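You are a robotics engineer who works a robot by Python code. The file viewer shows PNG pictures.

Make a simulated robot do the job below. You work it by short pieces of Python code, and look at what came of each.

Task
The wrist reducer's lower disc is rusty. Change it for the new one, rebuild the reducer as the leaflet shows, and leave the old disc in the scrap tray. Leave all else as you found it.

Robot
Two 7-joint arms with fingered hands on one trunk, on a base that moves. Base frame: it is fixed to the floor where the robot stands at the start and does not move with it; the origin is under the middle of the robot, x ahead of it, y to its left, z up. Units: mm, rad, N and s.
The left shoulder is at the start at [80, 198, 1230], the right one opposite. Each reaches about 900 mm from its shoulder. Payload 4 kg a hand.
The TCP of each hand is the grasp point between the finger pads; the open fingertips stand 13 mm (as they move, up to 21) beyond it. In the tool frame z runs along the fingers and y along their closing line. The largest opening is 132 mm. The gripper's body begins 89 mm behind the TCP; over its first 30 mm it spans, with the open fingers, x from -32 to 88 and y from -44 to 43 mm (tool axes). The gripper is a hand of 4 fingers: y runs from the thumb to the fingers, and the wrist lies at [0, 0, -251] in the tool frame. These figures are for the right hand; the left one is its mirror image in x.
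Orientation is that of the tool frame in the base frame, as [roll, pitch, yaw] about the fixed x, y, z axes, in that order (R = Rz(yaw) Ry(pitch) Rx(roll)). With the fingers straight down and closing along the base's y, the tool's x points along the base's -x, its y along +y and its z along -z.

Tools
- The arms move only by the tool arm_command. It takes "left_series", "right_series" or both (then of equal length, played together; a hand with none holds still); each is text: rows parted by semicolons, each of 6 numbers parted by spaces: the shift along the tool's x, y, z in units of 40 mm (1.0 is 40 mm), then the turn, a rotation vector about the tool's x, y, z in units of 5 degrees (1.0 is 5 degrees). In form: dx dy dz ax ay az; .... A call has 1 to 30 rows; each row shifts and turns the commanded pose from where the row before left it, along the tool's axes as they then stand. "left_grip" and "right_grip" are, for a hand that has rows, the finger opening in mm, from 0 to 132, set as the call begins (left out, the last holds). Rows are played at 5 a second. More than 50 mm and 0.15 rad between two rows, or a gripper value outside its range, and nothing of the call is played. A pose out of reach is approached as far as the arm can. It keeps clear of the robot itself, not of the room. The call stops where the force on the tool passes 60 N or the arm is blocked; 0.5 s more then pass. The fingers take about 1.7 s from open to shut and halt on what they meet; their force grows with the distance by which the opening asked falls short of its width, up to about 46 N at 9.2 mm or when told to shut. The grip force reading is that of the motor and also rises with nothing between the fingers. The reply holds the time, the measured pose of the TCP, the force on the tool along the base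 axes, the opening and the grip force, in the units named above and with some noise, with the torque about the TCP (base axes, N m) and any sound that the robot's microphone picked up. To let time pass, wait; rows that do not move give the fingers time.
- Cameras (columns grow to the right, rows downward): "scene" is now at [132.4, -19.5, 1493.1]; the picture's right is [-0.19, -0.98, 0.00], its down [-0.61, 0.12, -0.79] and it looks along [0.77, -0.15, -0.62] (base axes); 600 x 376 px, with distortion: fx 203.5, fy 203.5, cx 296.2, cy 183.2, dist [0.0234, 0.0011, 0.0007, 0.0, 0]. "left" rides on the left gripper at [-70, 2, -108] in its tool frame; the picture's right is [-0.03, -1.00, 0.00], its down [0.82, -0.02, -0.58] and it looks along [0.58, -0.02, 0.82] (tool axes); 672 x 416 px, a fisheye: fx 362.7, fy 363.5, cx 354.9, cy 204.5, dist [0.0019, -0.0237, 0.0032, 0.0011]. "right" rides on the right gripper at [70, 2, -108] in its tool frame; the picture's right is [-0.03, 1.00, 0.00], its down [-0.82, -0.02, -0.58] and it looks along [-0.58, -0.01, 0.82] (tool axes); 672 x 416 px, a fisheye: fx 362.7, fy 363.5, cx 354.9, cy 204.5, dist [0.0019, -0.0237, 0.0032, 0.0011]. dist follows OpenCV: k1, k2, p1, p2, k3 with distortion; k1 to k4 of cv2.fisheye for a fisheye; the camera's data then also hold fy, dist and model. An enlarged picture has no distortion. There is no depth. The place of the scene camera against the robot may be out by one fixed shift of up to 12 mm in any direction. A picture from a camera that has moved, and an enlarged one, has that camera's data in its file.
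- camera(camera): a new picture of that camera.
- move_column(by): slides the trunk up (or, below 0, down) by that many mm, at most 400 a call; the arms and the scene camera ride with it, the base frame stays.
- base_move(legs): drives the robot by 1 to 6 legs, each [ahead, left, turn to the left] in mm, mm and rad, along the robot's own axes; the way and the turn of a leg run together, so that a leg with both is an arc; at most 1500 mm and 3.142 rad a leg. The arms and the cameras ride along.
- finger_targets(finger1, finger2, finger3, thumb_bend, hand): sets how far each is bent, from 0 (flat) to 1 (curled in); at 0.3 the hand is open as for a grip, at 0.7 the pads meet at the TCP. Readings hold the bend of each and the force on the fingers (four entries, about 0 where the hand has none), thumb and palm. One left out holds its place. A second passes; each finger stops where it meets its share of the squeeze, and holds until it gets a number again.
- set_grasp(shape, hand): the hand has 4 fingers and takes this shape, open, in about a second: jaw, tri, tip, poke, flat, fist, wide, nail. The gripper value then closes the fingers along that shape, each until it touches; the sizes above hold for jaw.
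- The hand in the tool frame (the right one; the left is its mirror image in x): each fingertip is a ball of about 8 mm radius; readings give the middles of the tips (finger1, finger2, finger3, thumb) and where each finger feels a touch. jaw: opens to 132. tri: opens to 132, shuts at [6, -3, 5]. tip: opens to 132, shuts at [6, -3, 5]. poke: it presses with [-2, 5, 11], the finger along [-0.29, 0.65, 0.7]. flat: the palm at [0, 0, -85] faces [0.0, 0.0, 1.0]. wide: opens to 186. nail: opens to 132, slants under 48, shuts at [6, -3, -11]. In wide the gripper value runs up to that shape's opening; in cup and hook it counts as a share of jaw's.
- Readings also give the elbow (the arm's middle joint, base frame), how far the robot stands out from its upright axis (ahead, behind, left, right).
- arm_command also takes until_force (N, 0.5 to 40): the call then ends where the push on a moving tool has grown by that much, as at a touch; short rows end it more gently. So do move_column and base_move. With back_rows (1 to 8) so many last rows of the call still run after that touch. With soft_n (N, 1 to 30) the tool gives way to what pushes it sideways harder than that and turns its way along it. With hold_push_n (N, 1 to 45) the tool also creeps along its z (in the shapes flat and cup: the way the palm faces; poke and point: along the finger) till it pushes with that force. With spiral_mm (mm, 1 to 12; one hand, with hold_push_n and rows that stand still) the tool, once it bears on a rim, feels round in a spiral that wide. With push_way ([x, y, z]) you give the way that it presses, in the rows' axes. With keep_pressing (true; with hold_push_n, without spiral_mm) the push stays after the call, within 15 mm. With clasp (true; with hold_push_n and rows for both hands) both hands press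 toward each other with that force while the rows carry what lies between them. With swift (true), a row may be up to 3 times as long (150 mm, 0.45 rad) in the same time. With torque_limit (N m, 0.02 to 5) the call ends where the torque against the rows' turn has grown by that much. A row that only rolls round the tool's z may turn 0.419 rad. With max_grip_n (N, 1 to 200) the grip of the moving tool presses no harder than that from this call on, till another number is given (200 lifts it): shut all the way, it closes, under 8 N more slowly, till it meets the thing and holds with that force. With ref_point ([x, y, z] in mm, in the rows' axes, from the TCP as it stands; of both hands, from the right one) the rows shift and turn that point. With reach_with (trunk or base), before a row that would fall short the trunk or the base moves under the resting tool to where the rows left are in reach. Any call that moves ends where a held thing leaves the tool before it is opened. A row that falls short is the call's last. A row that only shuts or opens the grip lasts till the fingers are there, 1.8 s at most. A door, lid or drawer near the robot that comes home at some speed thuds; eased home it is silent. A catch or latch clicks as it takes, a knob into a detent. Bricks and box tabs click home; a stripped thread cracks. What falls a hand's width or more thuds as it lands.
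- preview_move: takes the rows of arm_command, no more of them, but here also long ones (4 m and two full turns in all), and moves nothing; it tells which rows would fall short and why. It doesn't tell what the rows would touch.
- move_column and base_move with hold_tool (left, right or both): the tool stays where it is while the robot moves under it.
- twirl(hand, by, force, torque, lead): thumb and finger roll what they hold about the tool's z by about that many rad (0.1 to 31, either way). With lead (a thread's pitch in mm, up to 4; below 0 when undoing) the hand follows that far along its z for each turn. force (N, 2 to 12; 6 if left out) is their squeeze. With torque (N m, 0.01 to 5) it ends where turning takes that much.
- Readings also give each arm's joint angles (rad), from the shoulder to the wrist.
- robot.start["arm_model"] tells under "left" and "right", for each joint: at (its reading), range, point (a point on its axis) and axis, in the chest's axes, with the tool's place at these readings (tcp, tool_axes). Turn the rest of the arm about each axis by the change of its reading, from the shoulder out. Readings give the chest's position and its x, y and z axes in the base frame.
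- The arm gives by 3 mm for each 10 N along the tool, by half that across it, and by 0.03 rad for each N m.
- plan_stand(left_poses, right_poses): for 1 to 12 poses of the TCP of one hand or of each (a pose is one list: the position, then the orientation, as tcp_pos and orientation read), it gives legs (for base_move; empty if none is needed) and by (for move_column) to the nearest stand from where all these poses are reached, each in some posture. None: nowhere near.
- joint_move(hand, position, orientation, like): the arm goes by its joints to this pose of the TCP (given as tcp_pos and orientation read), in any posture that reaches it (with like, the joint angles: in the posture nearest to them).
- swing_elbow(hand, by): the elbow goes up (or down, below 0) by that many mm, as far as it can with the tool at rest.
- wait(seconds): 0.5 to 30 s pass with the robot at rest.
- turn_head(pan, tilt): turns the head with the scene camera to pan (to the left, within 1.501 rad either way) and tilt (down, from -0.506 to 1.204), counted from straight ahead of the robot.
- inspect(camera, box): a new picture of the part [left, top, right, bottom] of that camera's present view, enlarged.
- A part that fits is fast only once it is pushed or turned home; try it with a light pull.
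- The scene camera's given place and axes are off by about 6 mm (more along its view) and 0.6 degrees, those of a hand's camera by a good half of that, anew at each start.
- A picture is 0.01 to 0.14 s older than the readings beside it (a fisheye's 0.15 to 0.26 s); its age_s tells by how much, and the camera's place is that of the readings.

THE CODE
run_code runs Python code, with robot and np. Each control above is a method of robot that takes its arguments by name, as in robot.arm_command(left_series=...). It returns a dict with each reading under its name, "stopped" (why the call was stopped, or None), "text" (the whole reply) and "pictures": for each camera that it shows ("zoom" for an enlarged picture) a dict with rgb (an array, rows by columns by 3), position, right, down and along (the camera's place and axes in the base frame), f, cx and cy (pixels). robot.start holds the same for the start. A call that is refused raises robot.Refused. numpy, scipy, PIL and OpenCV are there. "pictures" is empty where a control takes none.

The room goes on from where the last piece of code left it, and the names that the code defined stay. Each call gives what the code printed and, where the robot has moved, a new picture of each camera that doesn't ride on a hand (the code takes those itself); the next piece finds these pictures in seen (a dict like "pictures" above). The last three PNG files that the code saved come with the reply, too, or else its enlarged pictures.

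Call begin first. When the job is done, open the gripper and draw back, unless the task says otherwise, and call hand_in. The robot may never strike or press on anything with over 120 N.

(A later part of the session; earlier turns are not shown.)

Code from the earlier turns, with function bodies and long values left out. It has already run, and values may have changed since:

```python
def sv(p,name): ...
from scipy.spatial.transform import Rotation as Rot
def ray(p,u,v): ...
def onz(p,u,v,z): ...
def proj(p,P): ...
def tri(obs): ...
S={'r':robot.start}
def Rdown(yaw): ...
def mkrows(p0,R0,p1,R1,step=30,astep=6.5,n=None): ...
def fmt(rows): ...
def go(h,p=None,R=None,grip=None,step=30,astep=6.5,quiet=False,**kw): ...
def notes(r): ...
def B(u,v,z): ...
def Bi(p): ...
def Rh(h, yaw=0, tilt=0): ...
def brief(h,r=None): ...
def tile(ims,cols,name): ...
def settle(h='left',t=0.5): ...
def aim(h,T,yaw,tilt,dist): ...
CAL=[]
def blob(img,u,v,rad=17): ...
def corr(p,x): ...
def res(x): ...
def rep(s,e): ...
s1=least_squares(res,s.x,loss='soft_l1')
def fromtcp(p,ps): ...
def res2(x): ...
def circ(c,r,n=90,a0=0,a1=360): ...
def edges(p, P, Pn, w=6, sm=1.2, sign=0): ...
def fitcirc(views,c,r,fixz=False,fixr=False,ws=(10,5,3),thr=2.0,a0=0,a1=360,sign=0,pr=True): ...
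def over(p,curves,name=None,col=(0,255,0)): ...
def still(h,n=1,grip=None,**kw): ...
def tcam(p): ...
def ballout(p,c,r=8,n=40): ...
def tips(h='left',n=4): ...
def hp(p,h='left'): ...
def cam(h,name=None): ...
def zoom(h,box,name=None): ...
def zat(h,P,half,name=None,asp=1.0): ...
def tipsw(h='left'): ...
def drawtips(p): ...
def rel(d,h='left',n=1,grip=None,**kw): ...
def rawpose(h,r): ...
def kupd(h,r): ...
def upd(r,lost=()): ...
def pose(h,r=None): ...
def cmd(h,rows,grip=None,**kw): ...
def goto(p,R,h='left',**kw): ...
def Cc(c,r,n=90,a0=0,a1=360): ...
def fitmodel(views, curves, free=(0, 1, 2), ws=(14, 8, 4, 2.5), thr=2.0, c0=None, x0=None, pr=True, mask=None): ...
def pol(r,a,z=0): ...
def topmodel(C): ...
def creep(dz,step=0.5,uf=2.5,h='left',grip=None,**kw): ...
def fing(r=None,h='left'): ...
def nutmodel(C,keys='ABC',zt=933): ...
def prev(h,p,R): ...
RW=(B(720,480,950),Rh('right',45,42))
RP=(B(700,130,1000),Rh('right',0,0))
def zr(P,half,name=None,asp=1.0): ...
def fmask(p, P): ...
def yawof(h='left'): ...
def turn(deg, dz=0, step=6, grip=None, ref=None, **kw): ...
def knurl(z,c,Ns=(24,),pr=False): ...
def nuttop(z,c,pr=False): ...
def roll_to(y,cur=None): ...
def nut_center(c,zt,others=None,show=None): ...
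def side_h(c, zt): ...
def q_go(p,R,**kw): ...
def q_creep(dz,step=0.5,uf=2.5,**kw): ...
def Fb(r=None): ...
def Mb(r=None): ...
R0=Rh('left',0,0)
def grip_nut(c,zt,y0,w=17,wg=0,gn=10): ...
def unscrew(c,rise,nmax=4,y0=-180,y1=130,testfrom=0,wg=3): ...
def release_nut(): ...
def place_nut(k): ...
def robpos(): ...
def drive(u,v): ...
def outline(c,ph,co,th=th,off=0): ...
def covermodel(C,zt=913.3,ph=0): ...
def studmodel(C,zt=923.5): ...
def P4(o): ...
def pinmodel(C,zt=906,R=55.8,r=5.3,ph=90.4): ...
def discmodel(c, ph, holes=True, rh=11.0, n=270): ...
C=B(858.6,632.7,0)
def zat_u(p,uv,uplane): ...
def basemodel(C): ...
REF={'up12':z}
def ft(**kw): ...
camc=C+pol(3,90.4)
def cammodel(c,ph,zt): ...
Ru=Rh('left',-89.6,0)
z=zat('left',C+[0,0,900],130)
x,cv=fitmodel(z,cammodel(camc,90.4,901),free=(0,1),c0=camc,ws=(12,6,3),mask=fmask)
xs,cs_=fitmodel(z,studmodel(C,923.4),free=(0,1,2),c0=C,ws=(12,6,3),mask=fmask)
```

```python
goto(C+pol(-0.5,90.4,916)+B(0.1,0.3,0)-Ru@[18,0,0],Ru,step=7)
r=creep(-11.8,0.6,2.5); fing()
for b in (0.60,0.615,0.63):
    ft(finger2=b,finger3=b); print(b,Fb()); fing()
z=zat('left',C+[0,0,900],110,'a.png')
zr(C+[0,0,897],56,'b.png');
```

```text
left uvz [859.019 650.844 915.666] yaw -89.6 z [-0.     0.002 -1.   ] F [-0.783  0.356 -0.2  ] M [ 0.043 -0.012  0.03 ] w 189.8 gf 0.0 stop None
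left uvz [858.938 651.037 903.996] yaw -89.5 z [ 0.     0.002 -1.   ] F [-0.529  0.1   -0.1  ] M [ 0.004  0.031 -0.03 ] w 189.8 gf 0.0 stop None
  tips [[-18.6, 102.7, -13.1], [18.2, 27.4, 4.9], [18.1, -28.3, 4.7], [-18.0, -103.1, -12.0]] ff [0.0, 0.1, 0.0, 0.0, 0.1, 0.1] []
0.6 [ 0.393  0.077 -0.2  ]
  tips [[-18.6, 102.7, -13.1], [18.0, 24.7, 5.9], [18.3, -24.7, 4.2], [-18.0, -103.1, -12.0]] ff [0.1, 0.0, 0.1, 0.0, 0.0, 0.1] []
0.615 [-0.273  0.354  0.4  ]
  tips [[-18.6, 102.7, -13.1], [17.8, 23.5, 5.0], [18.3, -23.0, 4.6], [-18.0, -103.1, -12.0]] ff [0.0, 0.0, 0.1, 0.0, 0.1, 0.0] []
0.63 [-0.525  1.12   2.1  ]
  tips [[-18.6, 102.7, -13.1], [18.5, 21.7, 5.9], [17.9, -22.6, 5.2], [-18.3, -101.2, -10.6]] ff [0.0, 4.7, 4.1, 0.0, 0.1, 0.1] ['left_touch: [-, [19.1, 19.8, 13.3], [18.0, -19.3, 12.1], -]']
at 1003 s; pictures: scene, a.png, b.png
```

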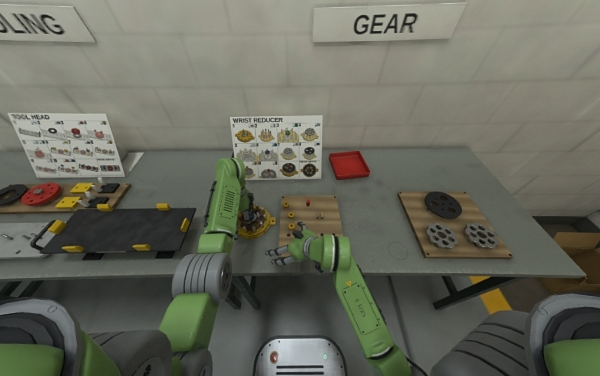

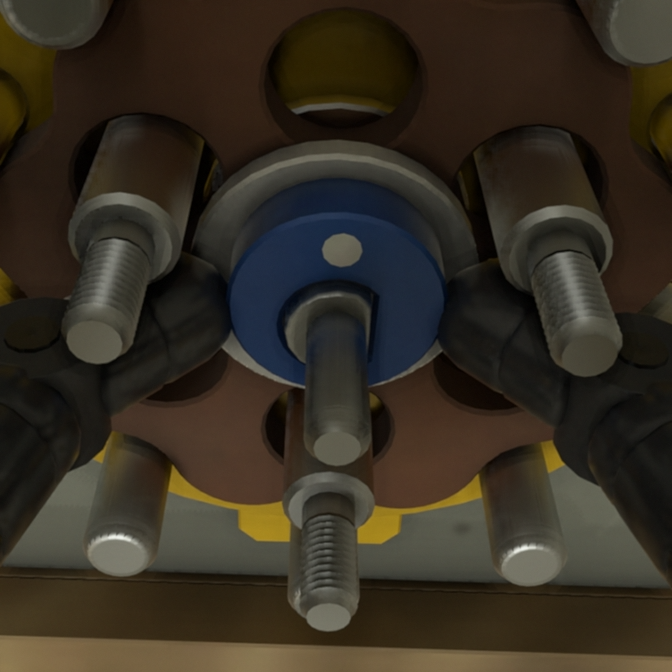

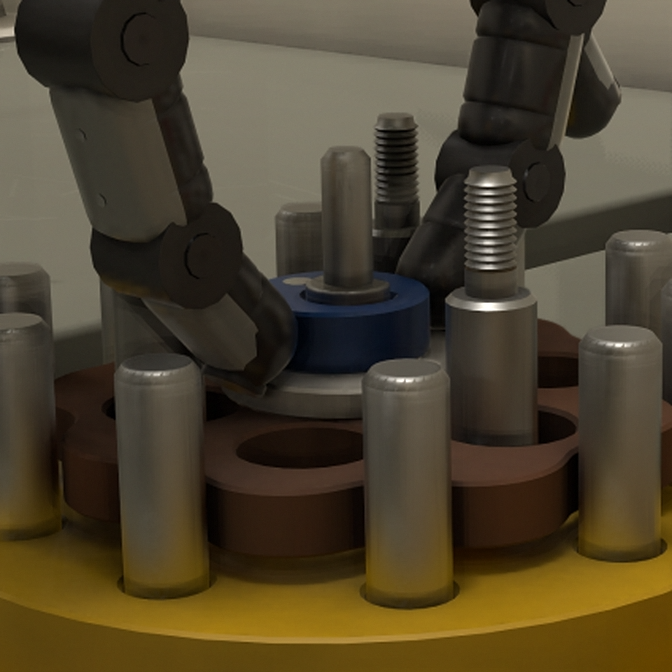

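```python
ft(finger2=0.595,finger3=0.595); fing()
rel((0,0,2.5),n=2); rel((0,0,-1.2),n=2); settle(); brief('left')
for b in (0.615,0.63,0.645):
    ft(finger2=b,finger3=b); print(b,Fb()); fing()
z=zat('left',C+[0,0,900],110,'a.png')
zr(C+[0,0,897],56,'b.png');
```

```text
tips [[-18.6, 102.7, -13.1], [17.9, 26.0, 5.3], [17.5, -26.4, 4.8], [-17.9, -103.7, -12.0]] ff [0.0, 0.1, 0.0, 0.0, 0.1, 0.1] []
left uvz [858.614 650.965 905.445] yaw -89.6 z [ 0.     0.003 -1.   ] F [ 0.96 -0.22 -1.3 ] M [ 0.008  0.012 -0.04 ] w 191.3 gf 0.1 stop None
0.615 [-0.273  0.354  0.3  ]
  tips [[-18.6, 102.7, -13.1], [17.9, 23.0, 5.6], [18.1, -23.1, 5.1], [-17.7, -103.1, -13.2]] ff [0.1, 0.1, 0.0, 0.1, 0.0, 0.0] []
0.63 [0.199 0.548 3.2  ]
  tips [[-18.6, 102.7, -13.1], [18.2, 20.7, 6.2], [17.3, -21.9, 5.8], [-17.7, -103.1, -13.2]] ff [0.1, 3.7, 3.9, 0.0, 0.0, 0.0] ['left_touch: [-, [18.5, 19.2, 12.0], [17.7, -19.5, 12.3], -]']
0.645 [-0.139 -0.333  2.1  ]
  tips [[-18.6, 102.7, -13.1], [18.2, 20.7, 6.2], [17.3, -21.9, 5.8], [-17.7, -103.1, -13.2]] ff [0.0, 4.0, 4.0, 0.0, 0.0, 0.0] ['left_touch: [-, [18.6, 19.1, 12.5], [17.6, -18.9, 11.9], -]']
at 1011 s; pictures: scene, a.png, b.png
```

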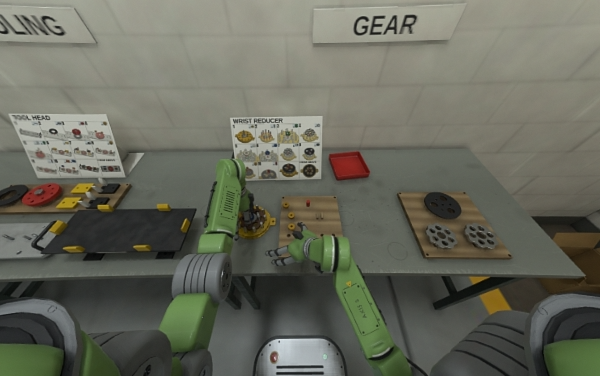

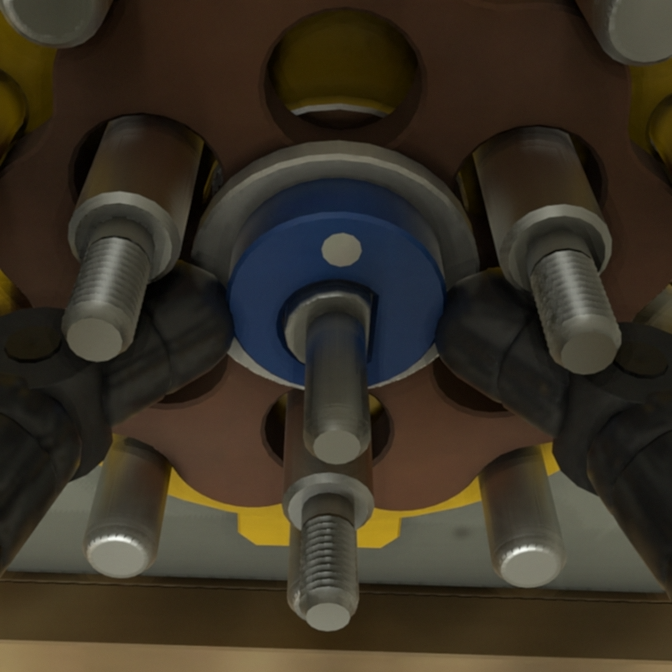

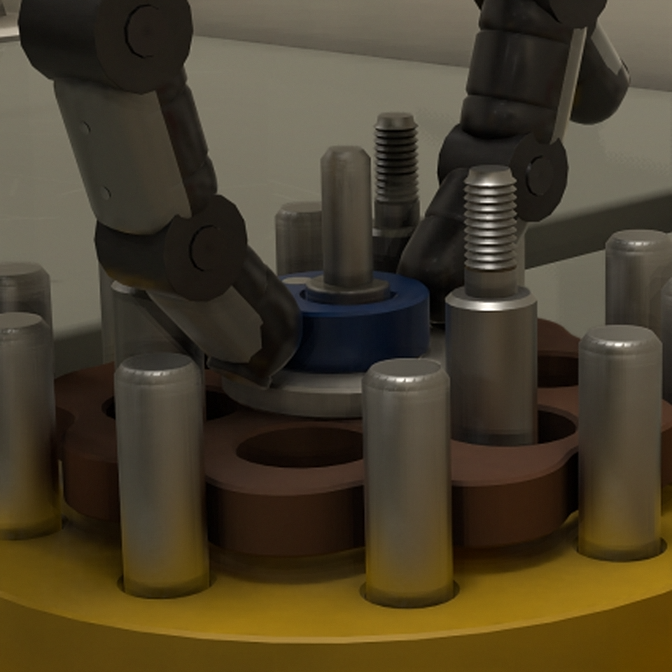

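```python
S['cam_pick']=pose('left')
r=rel((0,0,1.5),n=3,max_grip_n=20); settle(); brief('left'); fing()
ft(finger2=0.66,finger3=0.66); brief('left'); fing()
r=rel((0,0,2),n=4); settle(); brief('left'); fing()
z=zat('left',C+[0,0,900],110,'a.png')
zr(C+[0,0,897],56,'b.png');
```

```text
left uvz [858.697 650.968 907.168] yaw -89.6 z [ 0.     0.003 -1.   ] F [-0.096  0.491 -0.2  ] M [-0.047  0.032  0.   ] w 191.4 gf 6.0 stop None
  tips [[-17.8, 104.7, -13.4], [18.2, 19.7, 5.5], [17.5, -20.7, 6.1], [-17.8, -103.5, -11.9]] ff [0.0, 5.6, 6.1, 0.1, 0.1, 0.0] ['left_touch: [-, [17.3, 14.1, 5.3], [17.9, -15.3, 6.0], -]']
left uvz [858.473 651.039 907.236] yaw -89.6 z [-0.     0.003 -1.   ] F [-1.402 -2.21   2.   ] M [-0.049  0.041 -0.05 ] w 191.4 gf 6.5 stop None
  tips [[-17.8, 104.7, -13.4], [17.4, 19.4, 6.6], [18.2, -21.5, 7.0], [-17.8, -103.5, -11.9]] ff [0.1, 6.9, 5.5, 0.0, 0.1, 0.1] ['left_touch: [-, [17.0, 13.6, 7.4], [18.4, -16.7, 7.0], -]']
left uvz [858.416 651.148 909.28 ] yaw -89.6 z [-0.     0.003 -1.   ] F [-1.003 -0.604  0.   ] M [ 0.035 -0.024  0.   ] w 191.4 gf 5.4 stop None
  tips [[-17.8, 104.7, -13.4], [17.4, 19.4, 6.6], [17.9, -21.6, 7.9], [-17.9, -101.6, -11.8]] ff [0.1, 5.7, 5.5, 0.1, 0.0, 0.0] ['left_touch: [-, [16.9, 14.8, 6.3], [17.9, -16.8, 8.2], -]']
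at 1015 s; pictures: scene, a.png, b.png
```

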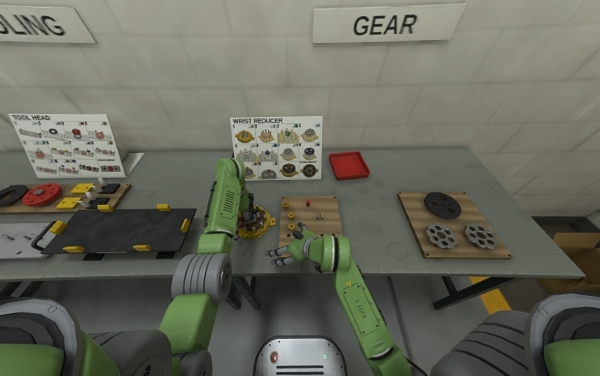

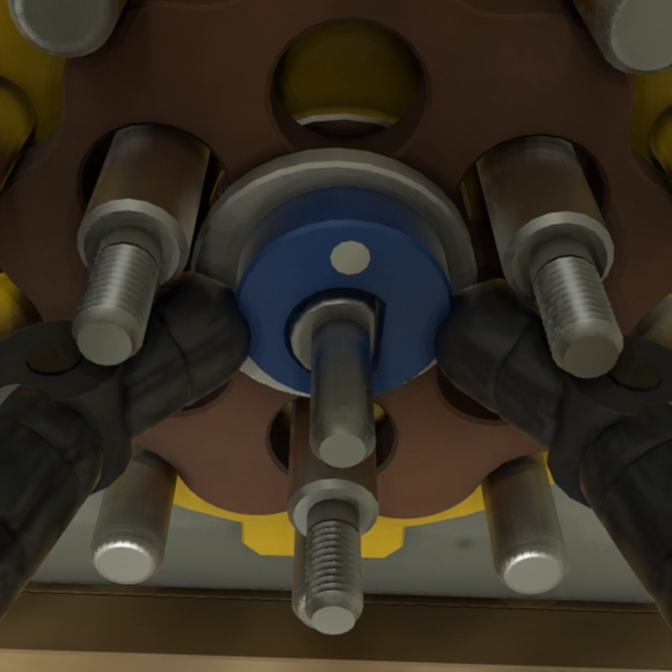

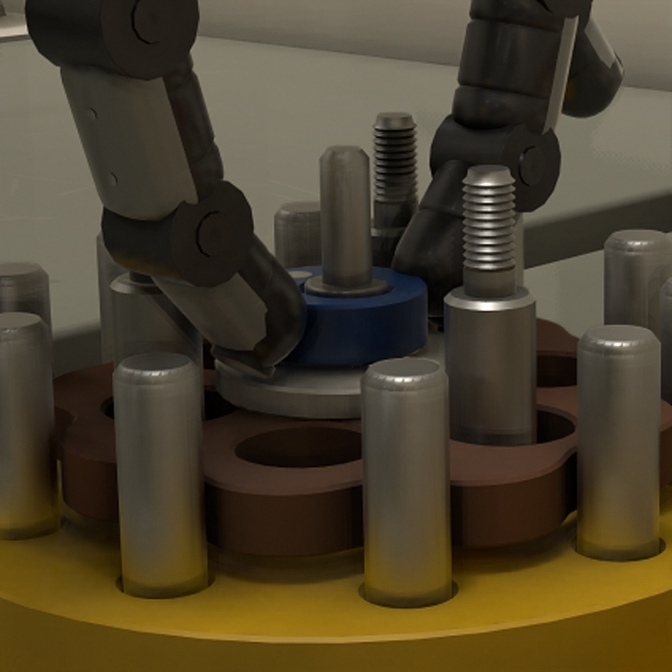

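```python
ims=[]
for d in (5,6):
    r=creep(d,0.5,3); settle(); fing()
    ims+=[zat('left',C+[0,0,905],110)['rgb'],zr(C+[0,0,902],56)['rgb'][::-1,::-1]]
    if r['stopped']: break
tile(ims,2,'a.png')
```

```text
left uvz [858.384 651.158 914.127] yaw -89.6 z [-0.     0.004 -1.   ] F [ 0.113 -1.099 -0.2  ] M [ 0.012 -0.008 -0.01 ] w 191.4 gf 5.8 stop None
  tips [[-17.8, 104.7, -13.4], [17.4, 19.4, 6.6], [18.5, -20.8, 8.1], [-17.9, -101.6, -11.8]] ff [0.0, 5.8, 5.5, 0.1, 0.0, 0.0] ['left_touch: [-, [16.8, 14.7, 7.4], [18.0, -15.8, 8.1], -]']
left uvz [858.335 650.997 919.908] yaw -89.6 z [-0.     0.004 -1.   ] F [-0.683  0.886 -0.6  ] M [ 0.004 -0.02   0.01 ] w 191.4 gf 5.7 stop None
  tips [[-17.8, 104.7, -13.4], [17.4, 19.4, 6.6], [18.1, -21.4, 8.0], [-17.9, -101.6, -11.8]] ff [0.0, 5.5, 5.7, 0.0, 0.0, 0.1] ['left_touch: [-, [17.0, 14.2, 6.7], [18.0, -16.0, 8.6], -]']
at 1021 s; pictures: scene, a.png
```

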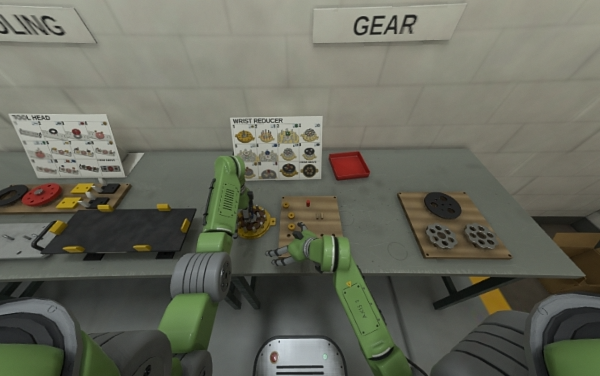

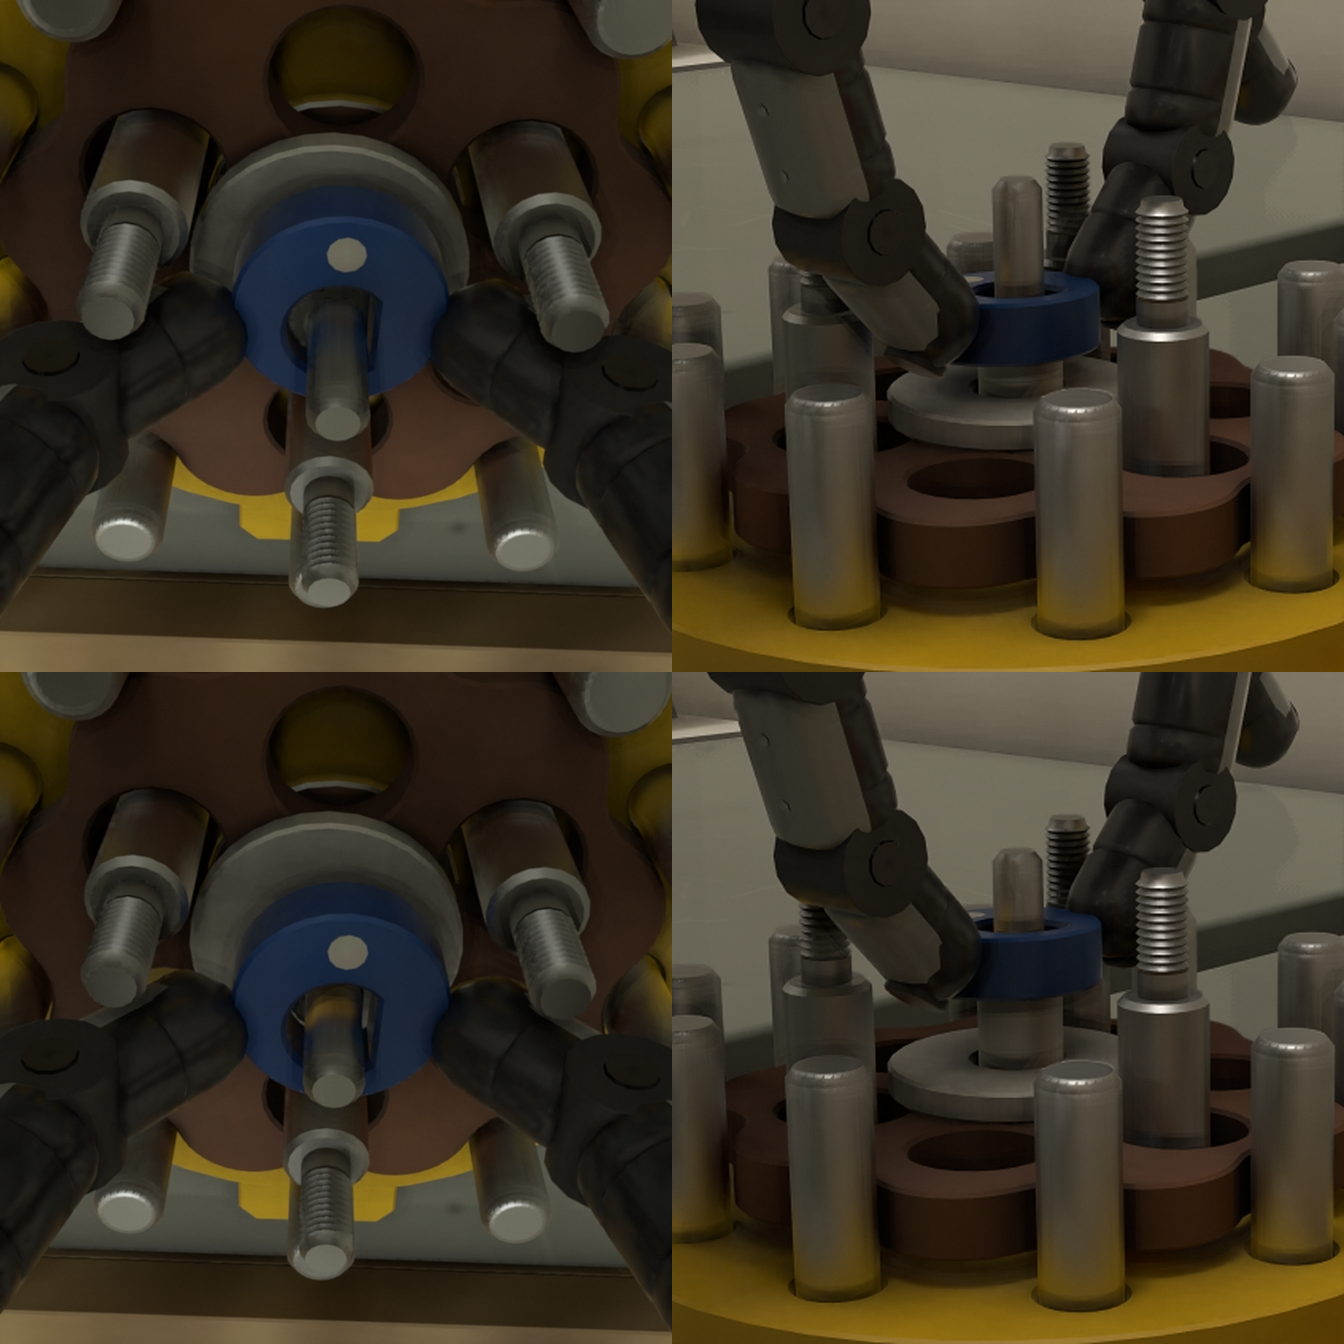

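```python
r=creep(24,1,3); settle(); fing()
REF['cam_hand']=zat('left',C+[0,0,925],110,'a.png'); S['cam_lift']=pose('left')
rel((0,0,35),n=4); goto(*RP,h='right')
for i in (0,2,7): 
    p=corr(CAL[i][0],s1.x)
print(Bi(tri([(corr(CAL[0][0],s1.x),333,308),(corr(CAL[2][0],s1.x),1834-1344,222),(corr(CAL[8][0],s1.x),1555-1344,1012-832)])[0]))
CP=B(835,395,0)
goto(CP+[0,0,980]-Ru@[14.5,0,0],Ru,step=20); goto(CP+[0,0,910]-Ru@[14.5,0,0],Ru,step=15); fing()
cam('left','b.png');
```

```text
left uvz [858.322 650.999 943.906] yaw -89.6 z [-0.     0.004 -1.   ] F [-0.196 -0.038 -0.3  ] M [0.01  0.002 0.02 ] w 191.3 gf 5.3 stop None
  tips [[-17.8, 104.7, -13.4], [17.4, 19.4, 6.6], [18.1, -21.4, 8.0], [-17.9, -101.6, -11.8]] ff [0.0, 5.5, 5.7, 0.0, 0.0, 0.0] ['left_touch: [-, [17.2, 14.3, 6.8], [18.0, -16.1, 7.4], -]']
right uvz [700.428 128.955 999.749] yaw -0.1 z [-0.003  0.001 -1.   ] F [ 0.   0.  -0.3] M [-0.006 -0.022  0.01 ] w 131.8 gf 0.0 stop None
[871.149 352.127 876.473]
left uvz [836.195 409.283 979.23 ] yaw -89.6 z [ 0.002 -0.004 -1.   ] F [-0.886 -0.683 -0.7  ] M [ 0.008  0.012 -0.02 ] w 191.3 gf 5.4 stop None
left uvz [834.544 409.325 910.873] yaw -89.6 z [-0.     0.001 -1.   ] F [ 0.57   0.213 -0.1  ] M [ 0.004  0.031 -0.02 ] w 191.3 gf 5.7 stop None
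  tips [[-17.8, 104.7, -13.4], [17.4, 19.4, 6.6], [18.1, -21.4, 8.0], [-17.9, -101.6, -11.8]] ff [0.0, 5.5, 5.6, 0.1, 0.1, 0.0] ['left_touch: [-, [17.4, 13.0, 7.4], [17.5, -15.9, 8.0], -]']
at 1037 s; pictures: scene, a.png, b.png
```

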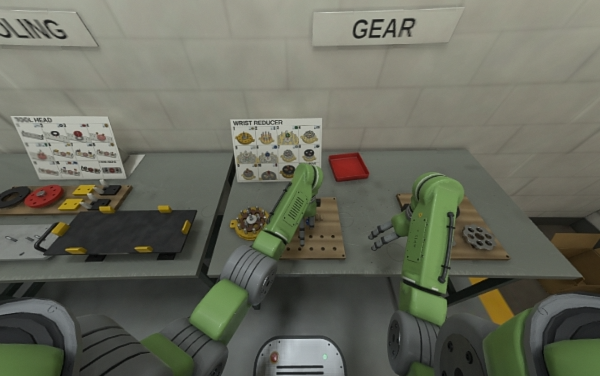

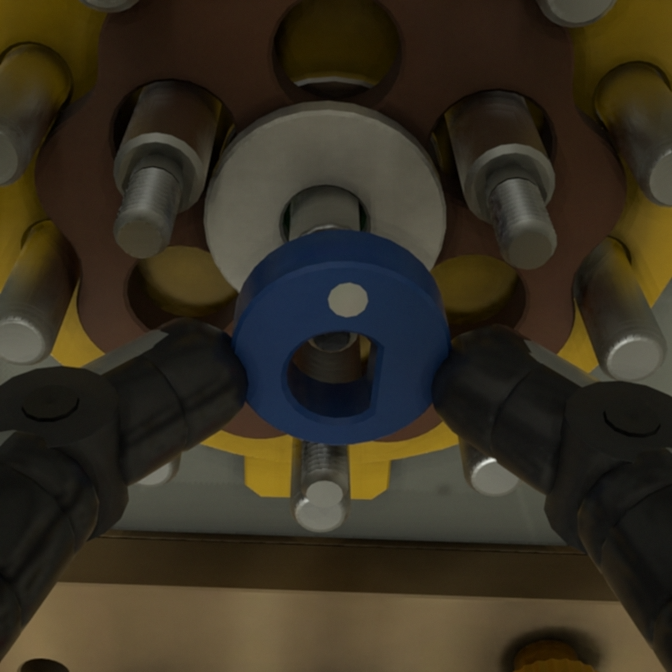

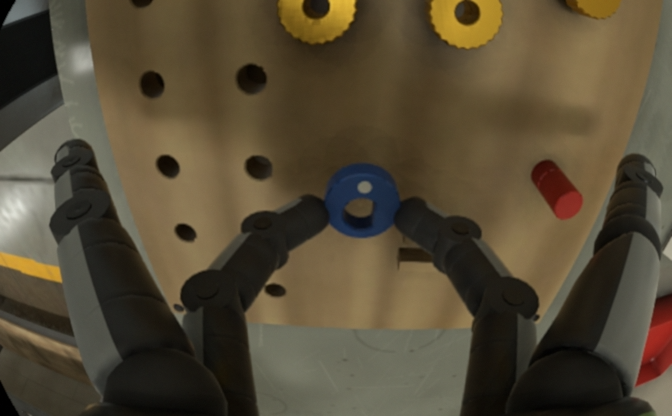

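```python
r=creep(-20,2,2.5)
if not r['stopped']: r=creep(-10,0.4,2.2)
fing(); S['cam_place']=pose('left')
ft(finger2=0.61,finger3=0.61); ft(finger2=0.58,finger3=0.58); fing()
r=creep(30,2,3); settle()
z=zat('left',CP+[0,0,878],110)
x,cv=fitmodel(z,cammodel(CP,90.4,878.5),free=(0,1,3),c0=CP,ws=(16,8,3),mask=fmask); over(z,[k[::2] for k in cv],'a.png')
CP=CP+B(x[0],x[1],0); CP_ph=90.4+x[3]
goto(B(871,372,935),Ru); z=zat('left',B(871,352,880),70,'b.png')
```

```text
left uvz [834.335 409.156 891.293] yaw -89.6 z [-0.  0. -1.] F [-0.706 -0.036  0.   ] M [0.018 0.014 0.02 ] w 191.3 gf 5.3 stop None
left uvz [835.225 410.721 886.382] yaw -89.5 z [-0.001 -0.001 -1.   ] F [-0.162 -1.254  0.3  ] M [ 0.014 -0.018 -0.03 ] w 191.3 gf 5.5 stop stopped in row 17 (left hand): the force on the tool changed by as much as was asked; the commanded pose now lies on the row's line, as far along as the tool got
    ["stopped in row 17 (left hand): the force on the tool changed by as much as was asked; the commanded pose now lies on the row's line, as far along as the tool got"]
  tips [[-17.8, 104.7, -13.4], [17.4, 19.4, 6.6], [17.8, -20.7, 8.2], [-17.9, -101.6, -11.8]] ff [0.1, 5.6, 5.9, 0.1, 0.1, 0.1] ['left_touch: [-, [17.8, 12.6, 7.0], [18.2, -16.0, 7.8], -]']
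  tips [[-17.8, 104.7, -13.4], [18.0, 28.1, 6.4], [18.3, -29.0, 5.2], [-17.9, -101.6, -11.8]] ff [0.0, 0.0, 0.0, 0.0, 0.0, 0.1] []
left uvz [834.541 410.469 916.271] yaw -89.5 z [-0.001 -0.002 -1.   ] F [-0.706 -0.036  0.   ] M [-0.012  0.008  0.02 ] w 191.3 gf 0.0 stop None
fit [ 0.99  1.55  0.   -2.86  0.    0.  ] n 111 of 114 med 1.03
left uvz [871.441 371.394 935.587] yaw -89.6 z [-0.  0. -1.] F [ 0.316  0.469 -0.3  ] M [-0.025  0.026 -0.04 ] w 191.3 gf 0.0 stop None
at 1052 s; pictures: scene, a.png, b.png
```

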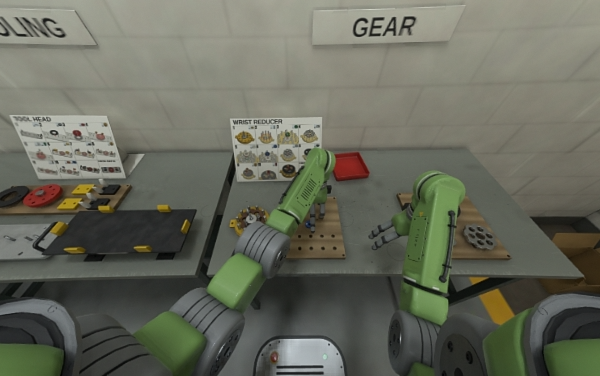

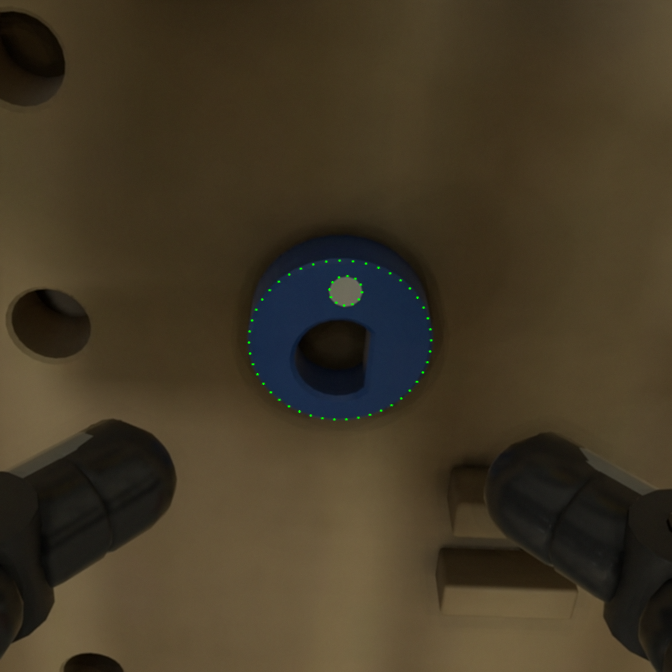

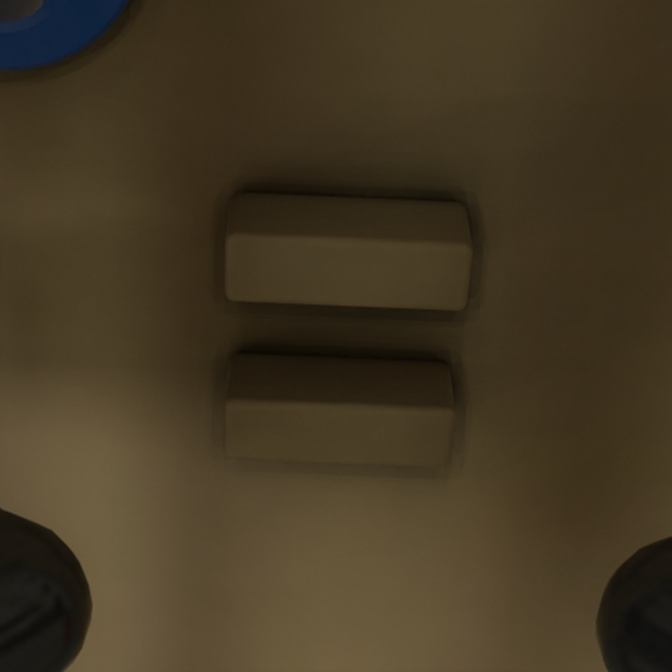

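```python
cs_=[Bi(onz(z,*uv,880.3)) for uv in [(226,236),(472,243),(467,310),(226,301),(226,402),(454,409),(451,466),(225,459)]]; print(np.array(cs_)); WP=B(*np.mean(cs_,0)); WP[2]=0
goto(B(860,420,985),Ru); goto(C+[0,0,975]-Ru@[18,0,0],Ru); goto(*RW,h='right')
ft(finger2=0.555,finger3=0.555); fing()
goto(C+pol(-0.5,90.4,925)-Ru@[18,0,0],Ru,step=15)
z=zat('left',C+[0,0,895],130)
x,cv=fitmodel(z,[Cc(C+[0,0,890.7],21,120)],free=(0,1),ws=(12,6,3),mask=fmask)
xs,cs_=fitmodel(z,studmodel(C,923.4),free=(0,1,2),c0=C,ws=(12,6,3),mask=fmask)
over(z,[k[::2] for k in cv+cs_]+drawtips(z),'a.png'); fing()
zr(C+[0,0,897],56,'b.png');
```

```text
[[858.807 364.632 880.3  ]
 [884.565 364.832 880.3  ]
 [884.717 357.014 880.3  ]
 [858.826 357.084 880.3  ]
 [858.857 344.572 880.3  ]
 [884.331 344.661 880.3  ]
 [884.607 337.111 880.3  ]
 [858.762 337.047 880.3  ]]
left uvz [859.874 419.992 985.322] yaw -89.6 z [ 0.001 -0.001 -1.   ] F [-0.036  0.706 -0.1  ] M [ 0.027 -0.035 -0.05 ] w 191.3 gf 0.1 stop None
left uvz [857.097 651.803 975.416] yaw -89.6 z [ 0.002  0.004 -1.   ] F [0.237 0.352 0.4  ] M [ 0.035 -0.024 -0.01 ] w 191.3 gf 0.1 stop None
right uvz [719.783 479.369 950.084] yaw 45.2 z [ 0.472  0.472 -0.744] F [-0.215  0.06   0.1  ] M [ 0.027 -0.035  0.03 ] w 131.8 gf 0.1 stop None
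  tips [[-17.8, 104.7, -13.4], [17.9, 32.1, 4.4], [18.9, -32.1, 5.6], [-18.2, -101.3, -12.8]] ff [0.0, 0.0, 0.0, 0.0, 0.0, 0.0] []
left uvz [858.564 649.681 924.97 ] yaw -89.6 z [ 0.001  0.001 -1.   ] F [ 0.939 -0.632 -0.7  ] M [0.02  0.004 0.02 ] w 184.9 gf 0.1 stop None
fit [-0.86  2.88  0.    0.    0.    0.  ] n 93 of 120 med 0.97
fit [0.23 1.69 0.18 0.   0.   0.  ] n 78 of 96 med 0.67
  tips [[-17.8, 104.7, -13.4], [17.9, 32.1, 4.4], [18.9, -32.1, 5.6], [-18.0, -96.5, -8.3]] ff [0.0, 0.1, 0.0, 0.0, 0.0, 0.0] []
at 1064 s; pictures: scene, a.png, b.png
```

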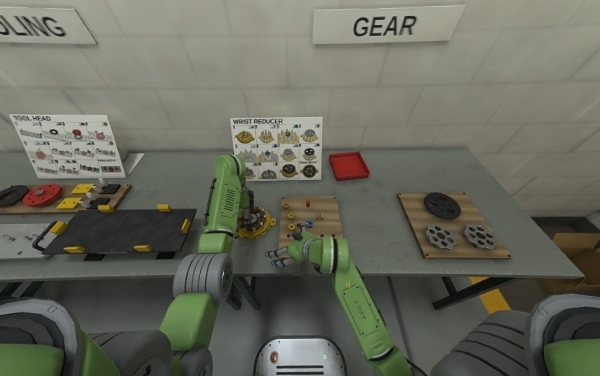

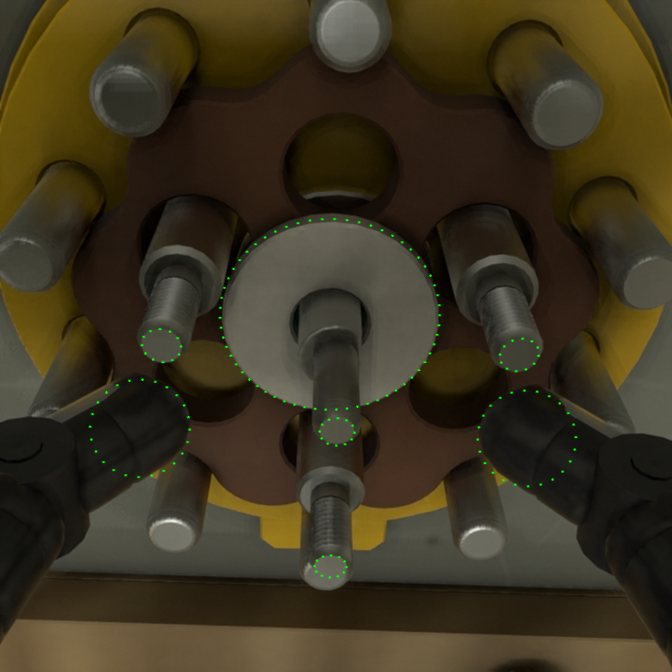

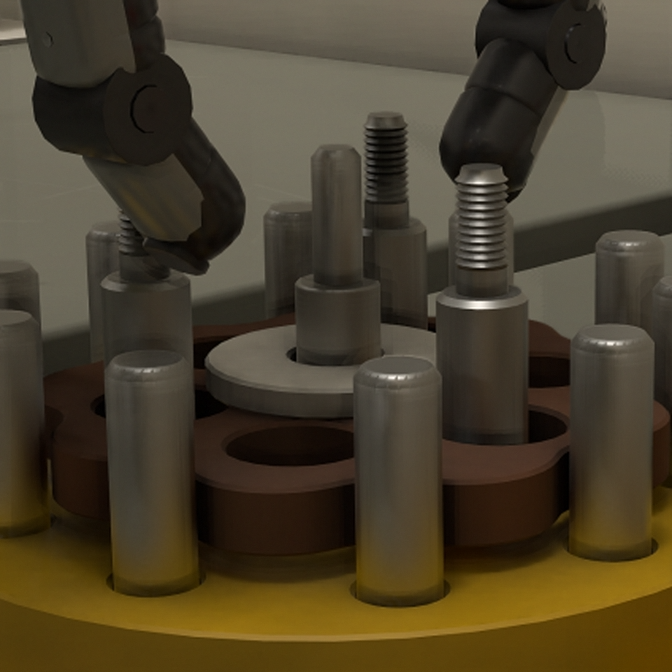

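```python
goto(C+pol(-0.7,90.4,915)+B(-0.5,1.5,0)-Ru@[18,0,0],Ru,step=7,max_grip_n=14)
r=creep(-10,0.8,2.5); fing()
if not r['stopped']: r=creep(-8,0.4,3); fing()
z=zat('left',C+[0,0,895],110,'a.png')
zr(C+[0,0,892],56,'b.png');
```

```text
left uvz [858.494 651.251 914.974] yaw -89.6 z [-0.001 -0.001 -1.   ] F [-1.295 -0.151 -0.1  ] M [ 0.006  0.022 -0.01 ] w 189.2 gf 0.0 stop None
left uvz [858.182 650.954 905.004] yaw -89.6 z [-0.001 -0.002 -1.   ] F [0.864 0.271 0.3  ] M [ 0.022 -0.006  0.01 ] w 189.2 gf 0.2 stop None
  tips [[-18.0, 104.6, -14.7], [17.9, 32.1, 4.4], [18.9, -32.1, 5.6], [-18.3, -99.0, -10.2]] ff [0.1, 0.1, 0.1, 0.1, 0.0, 0.0] []
left uvz [859.281 649.986 901.783] yaw -89.7 z [ 0.002 -0.007 -1.   ] F [-0.019  0.098  1.2  ] M [-0.018 -0.014 -0.01 ] w 189.2 gf 0.2 stop stopped in row 17 (left hand): the force on the tool changed by as much as was asked; the commanded pose now lies on the row's line, as far along as the tool got
    ["stopped in row 17 (left hand): the force on the tool changed by as much as was asked; the commanded pose now lies on the row's line, as far along as the tool got"]
  tips [[-18.0, 104.6, -14.7], [18.4, 31.3, 5.5], [18.6, -33.4, 6.0], [-18.3, -99.0, -10.2]] ff [0.1, 0.1, 1.3, 0.0, 0.0, 0.2] ['left_touch: [-, -, [16.5, -34.6, 15.1], -]']
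at 1072 s; pictures: scene, a.png, b.png
```

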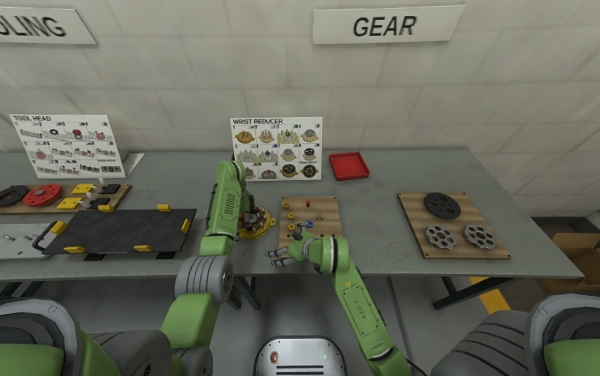

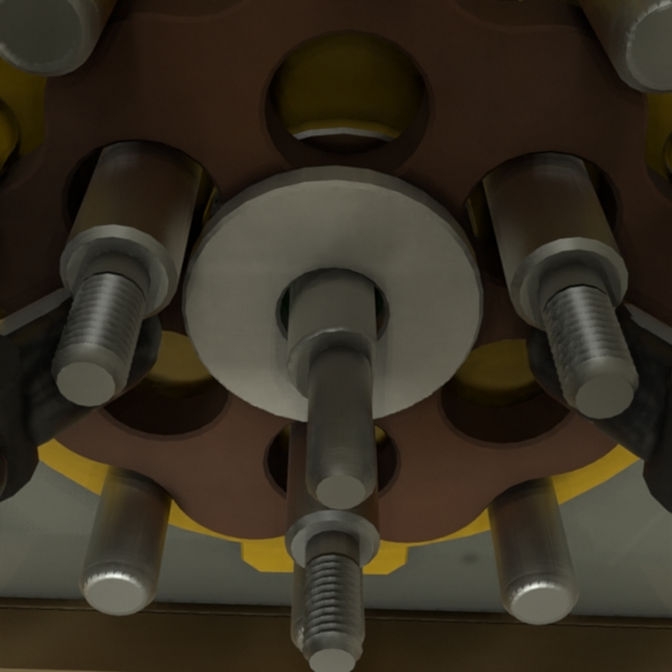

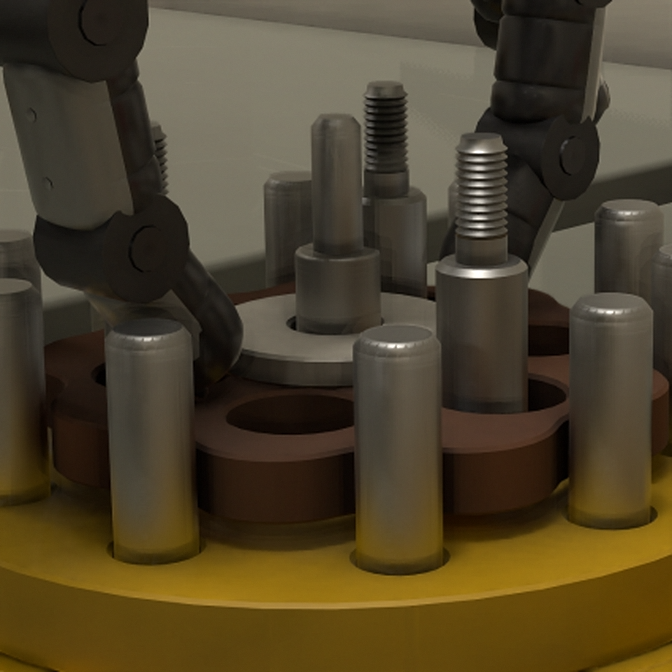

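```python
rel((0,0,-0.6),n=2)
for b in (0.575,0.59,0.605):
    ft(finger2=b,finger3=b); print(b,Fb()); fing()
ims=[zr(C+[0,0,892],56)['rgb'][::-1,::-1]]
for d in (1.5,1.5,3):
    rel((0,0,d),n=4); settle(); print(Fb()); fing()
    ims.append(zr(C+[0,0,892],56)['rgb'][::-1,::-1])
tile(ims,2,'a.png')
```

```text
0.575 [1.276 0.249 4.1  ]
  tips [[-18.0, 104.6, -14.7], [18.6, 29.5, 5.3], [17.5, -26.9, 5.0], [-18.3, -99.0, -10.2]] ff [0.0, 2.0, 2.1, 0.0, 0.0, 0.0] ['left_touch: [-, [17.4, 30.2, 13.8], [18.8, -27.2, 14.0], -]']
0.59 [-0.668 -0.232  4.6  ]
  tips [[-18.0, 104.6, -14.7], [17.1, 30.7, 6.3], [18.1, -24.3, 6.0], [-17.6, -103.4, -12.5]] ff [0.0, 3.4, 1.0, 0.1, 0.1, 0.0] ['left_touch: [-, [18.9, 30.5, 15.8], [18.7, -21.5, 12.7], -]']
0.605 [ 1.192 -0.888  5.   ]
  tips [[-18.0, 104.6, -14.7], [17.7, 24.0, 5.2], [18.1, -23.7, 4.7], [-18.2, -101.8, -11.9]] ff [0.0, 3.4, 3.6, 0.1, 0.1, 0.0] ['left_touch: [-, [17.8, 20.9, 11.8], [18.3, -21.2, 10.7], -]']
[-1.589 -0.209  2.9  ]
  tips [[-18.0, 104.6, -14.7], [17.6, 22.5, 6.1], [17.7, -23.4, 5.3], [-18.6, -101.6, -12.3]] ff [0.0, 2.4, 2.3, 0.0, 0.1, 0.0] ['left_touch: [-, [17.7, 21.0, 12.7], [17.8, -20.9, 11.3], -]']
[-0.491 -0.096  1.9  ]
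  tips [[-18.0, 104.6, -14.7], [18.5, 24.3, 4.3], [18.1, -23.9, 6.2], [-17.9, -102.7, -12.2]] ff [0.0, 2.4, 1.2, 0.1, 0.1, 0.0] ['left_touch: [-, [17.9, 20.8, 11.5], [17.3, -21.9, 12.0], -]']
[0.414 0.488 0.6  ]
  tips [[-18.0, 104.6, -14.7], [17.4, 25.3, 6.1], [18.0, -24.8, 4.5], [-17.9, -102.7, -12.2]] ff [0.0, 0.0, 0.1, 0.1, 0.1, 0.0] []
at 1084 s; pictures: scene, a.png
```

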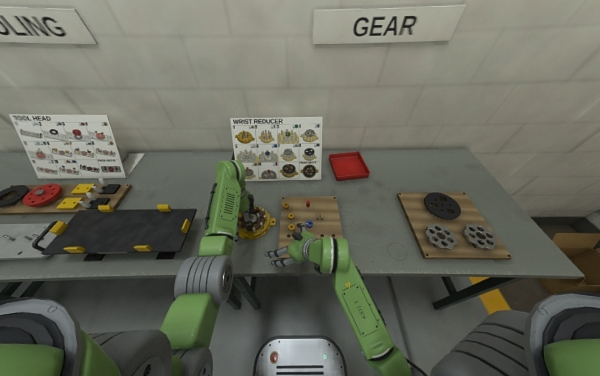

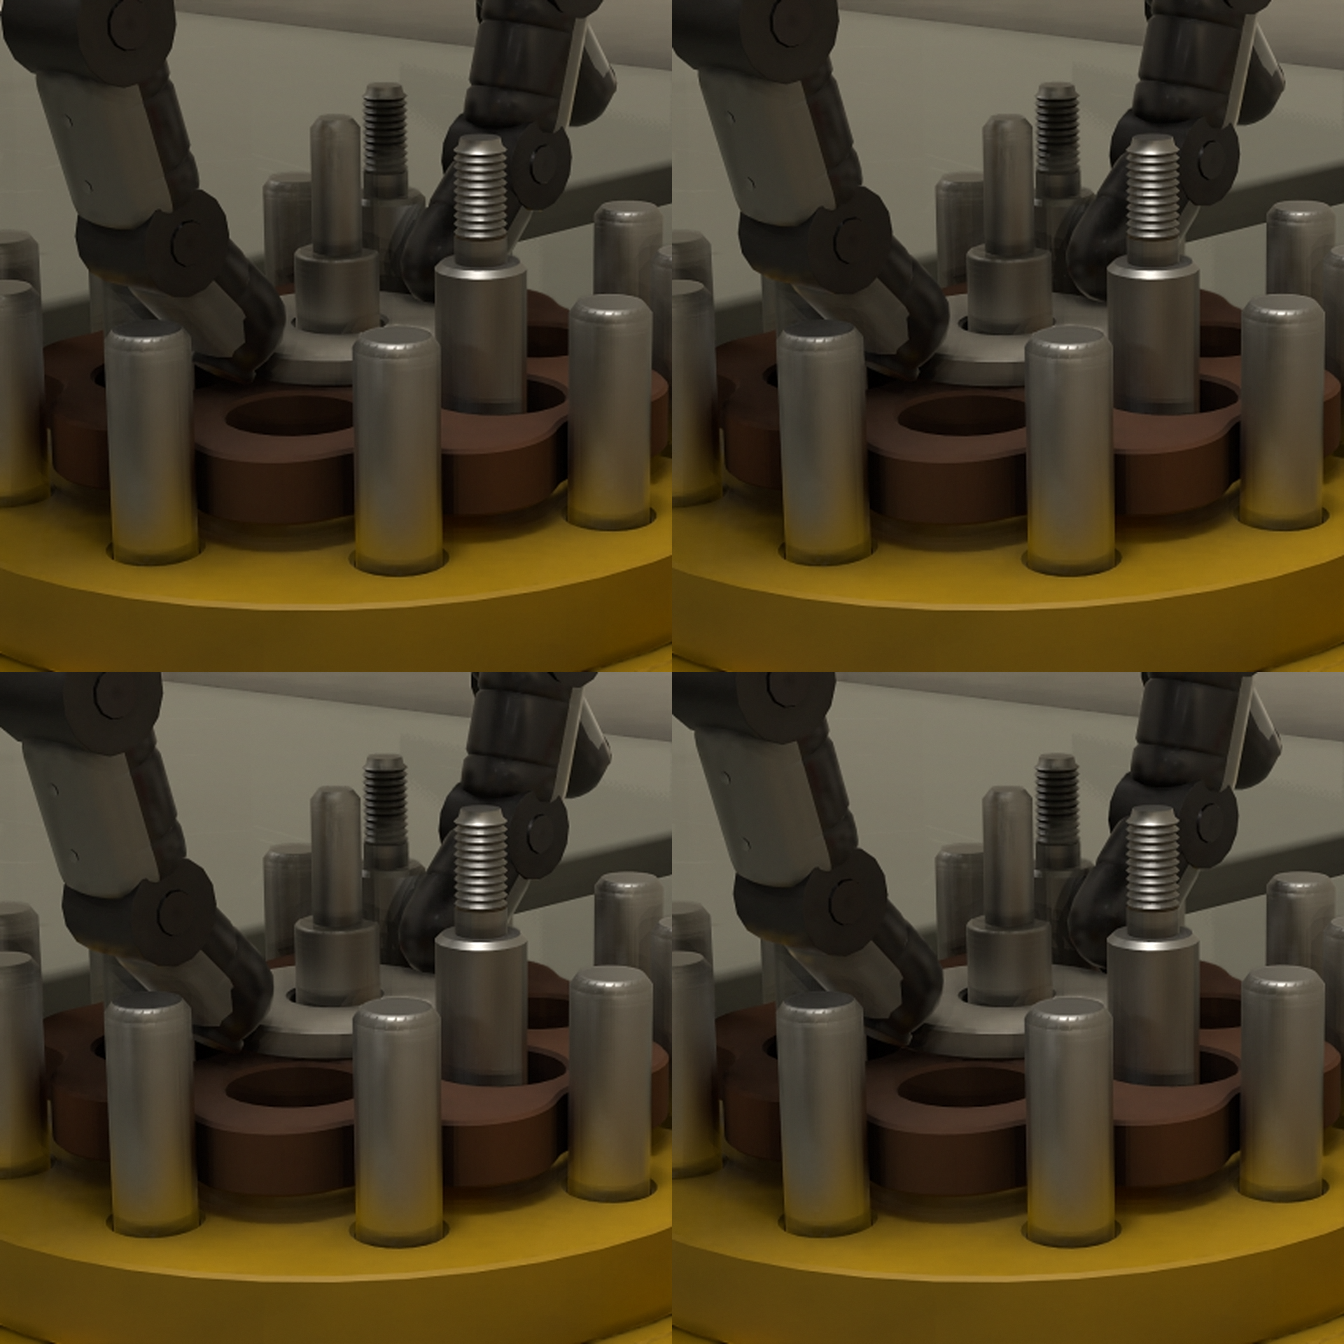

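```python
ft(finger2=0.56,finger3=0.56); r=creep(50,4,4)
still('left',3,104); settle(); fing()
goto(*RP,h='right')
zt_=zoom('scene',[322,140,382,190],'a.png'); print({k:v for k,v in zt_.items() if k!='rgb'})
print(robot.plan_stand(left_poses=[list(B(1172,172,880))+list(Rot.from_matrix(R0).as_euler('xyz')),list(B(1172,172,950))+list(Rot.from_matrix(R0).as_euler('xyz'))]))
```

```text
left uvz [857.642 650.575 952.497] yaw -89.7 z [ 0.001 -0.005 -1.   ] F [-0.649 -0.331  0.2  ] M [-0.014  0.018  0.02 ] w 192.3 gf 0.1 stop None
  tips [[-18.0, 60.3, 5.6], [18.1, 59.2, 5.3], [18.1, -59.1, 4.7], [-17.8, -60.0, 5.2]] ff [0.1, 0.0, 0.1, 0.1, 0.0, 0.0] []
right uvz [ 697.62   131.749 1000.64 ] yaw -0.0 z [-0.001 -0.001 -1.   ] F [-1.18 -0.74  0.1 ] M [-0.033  0.014  0.   ] w 131.8 gf 0.0 stop None
{'position': array([ 501.6,  353. , 1604.6]), 'right': array([-0.197, -0.98 , -0.   ]), 'down': array([-0.737,  0.148, -0.659]), 'along': array([ 0.646, -0.13 , -0.752]), 'f': 1534.3, 'cx': -119.3, 'cy': 325.4, 'age_s': 0.018}
{'stopped': None, 'text': 'legs: [[300.0, -300.0, 0.0], [0.0, 0.0, -0.262]]\nby: 0.0', 'legs': [[300.0, -300.0, 0.0], [0.0, 0.0, -0.262]], 'by': 0.0, 'pictures': {}}
at 1093 s; pictures: scene, a.png
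```

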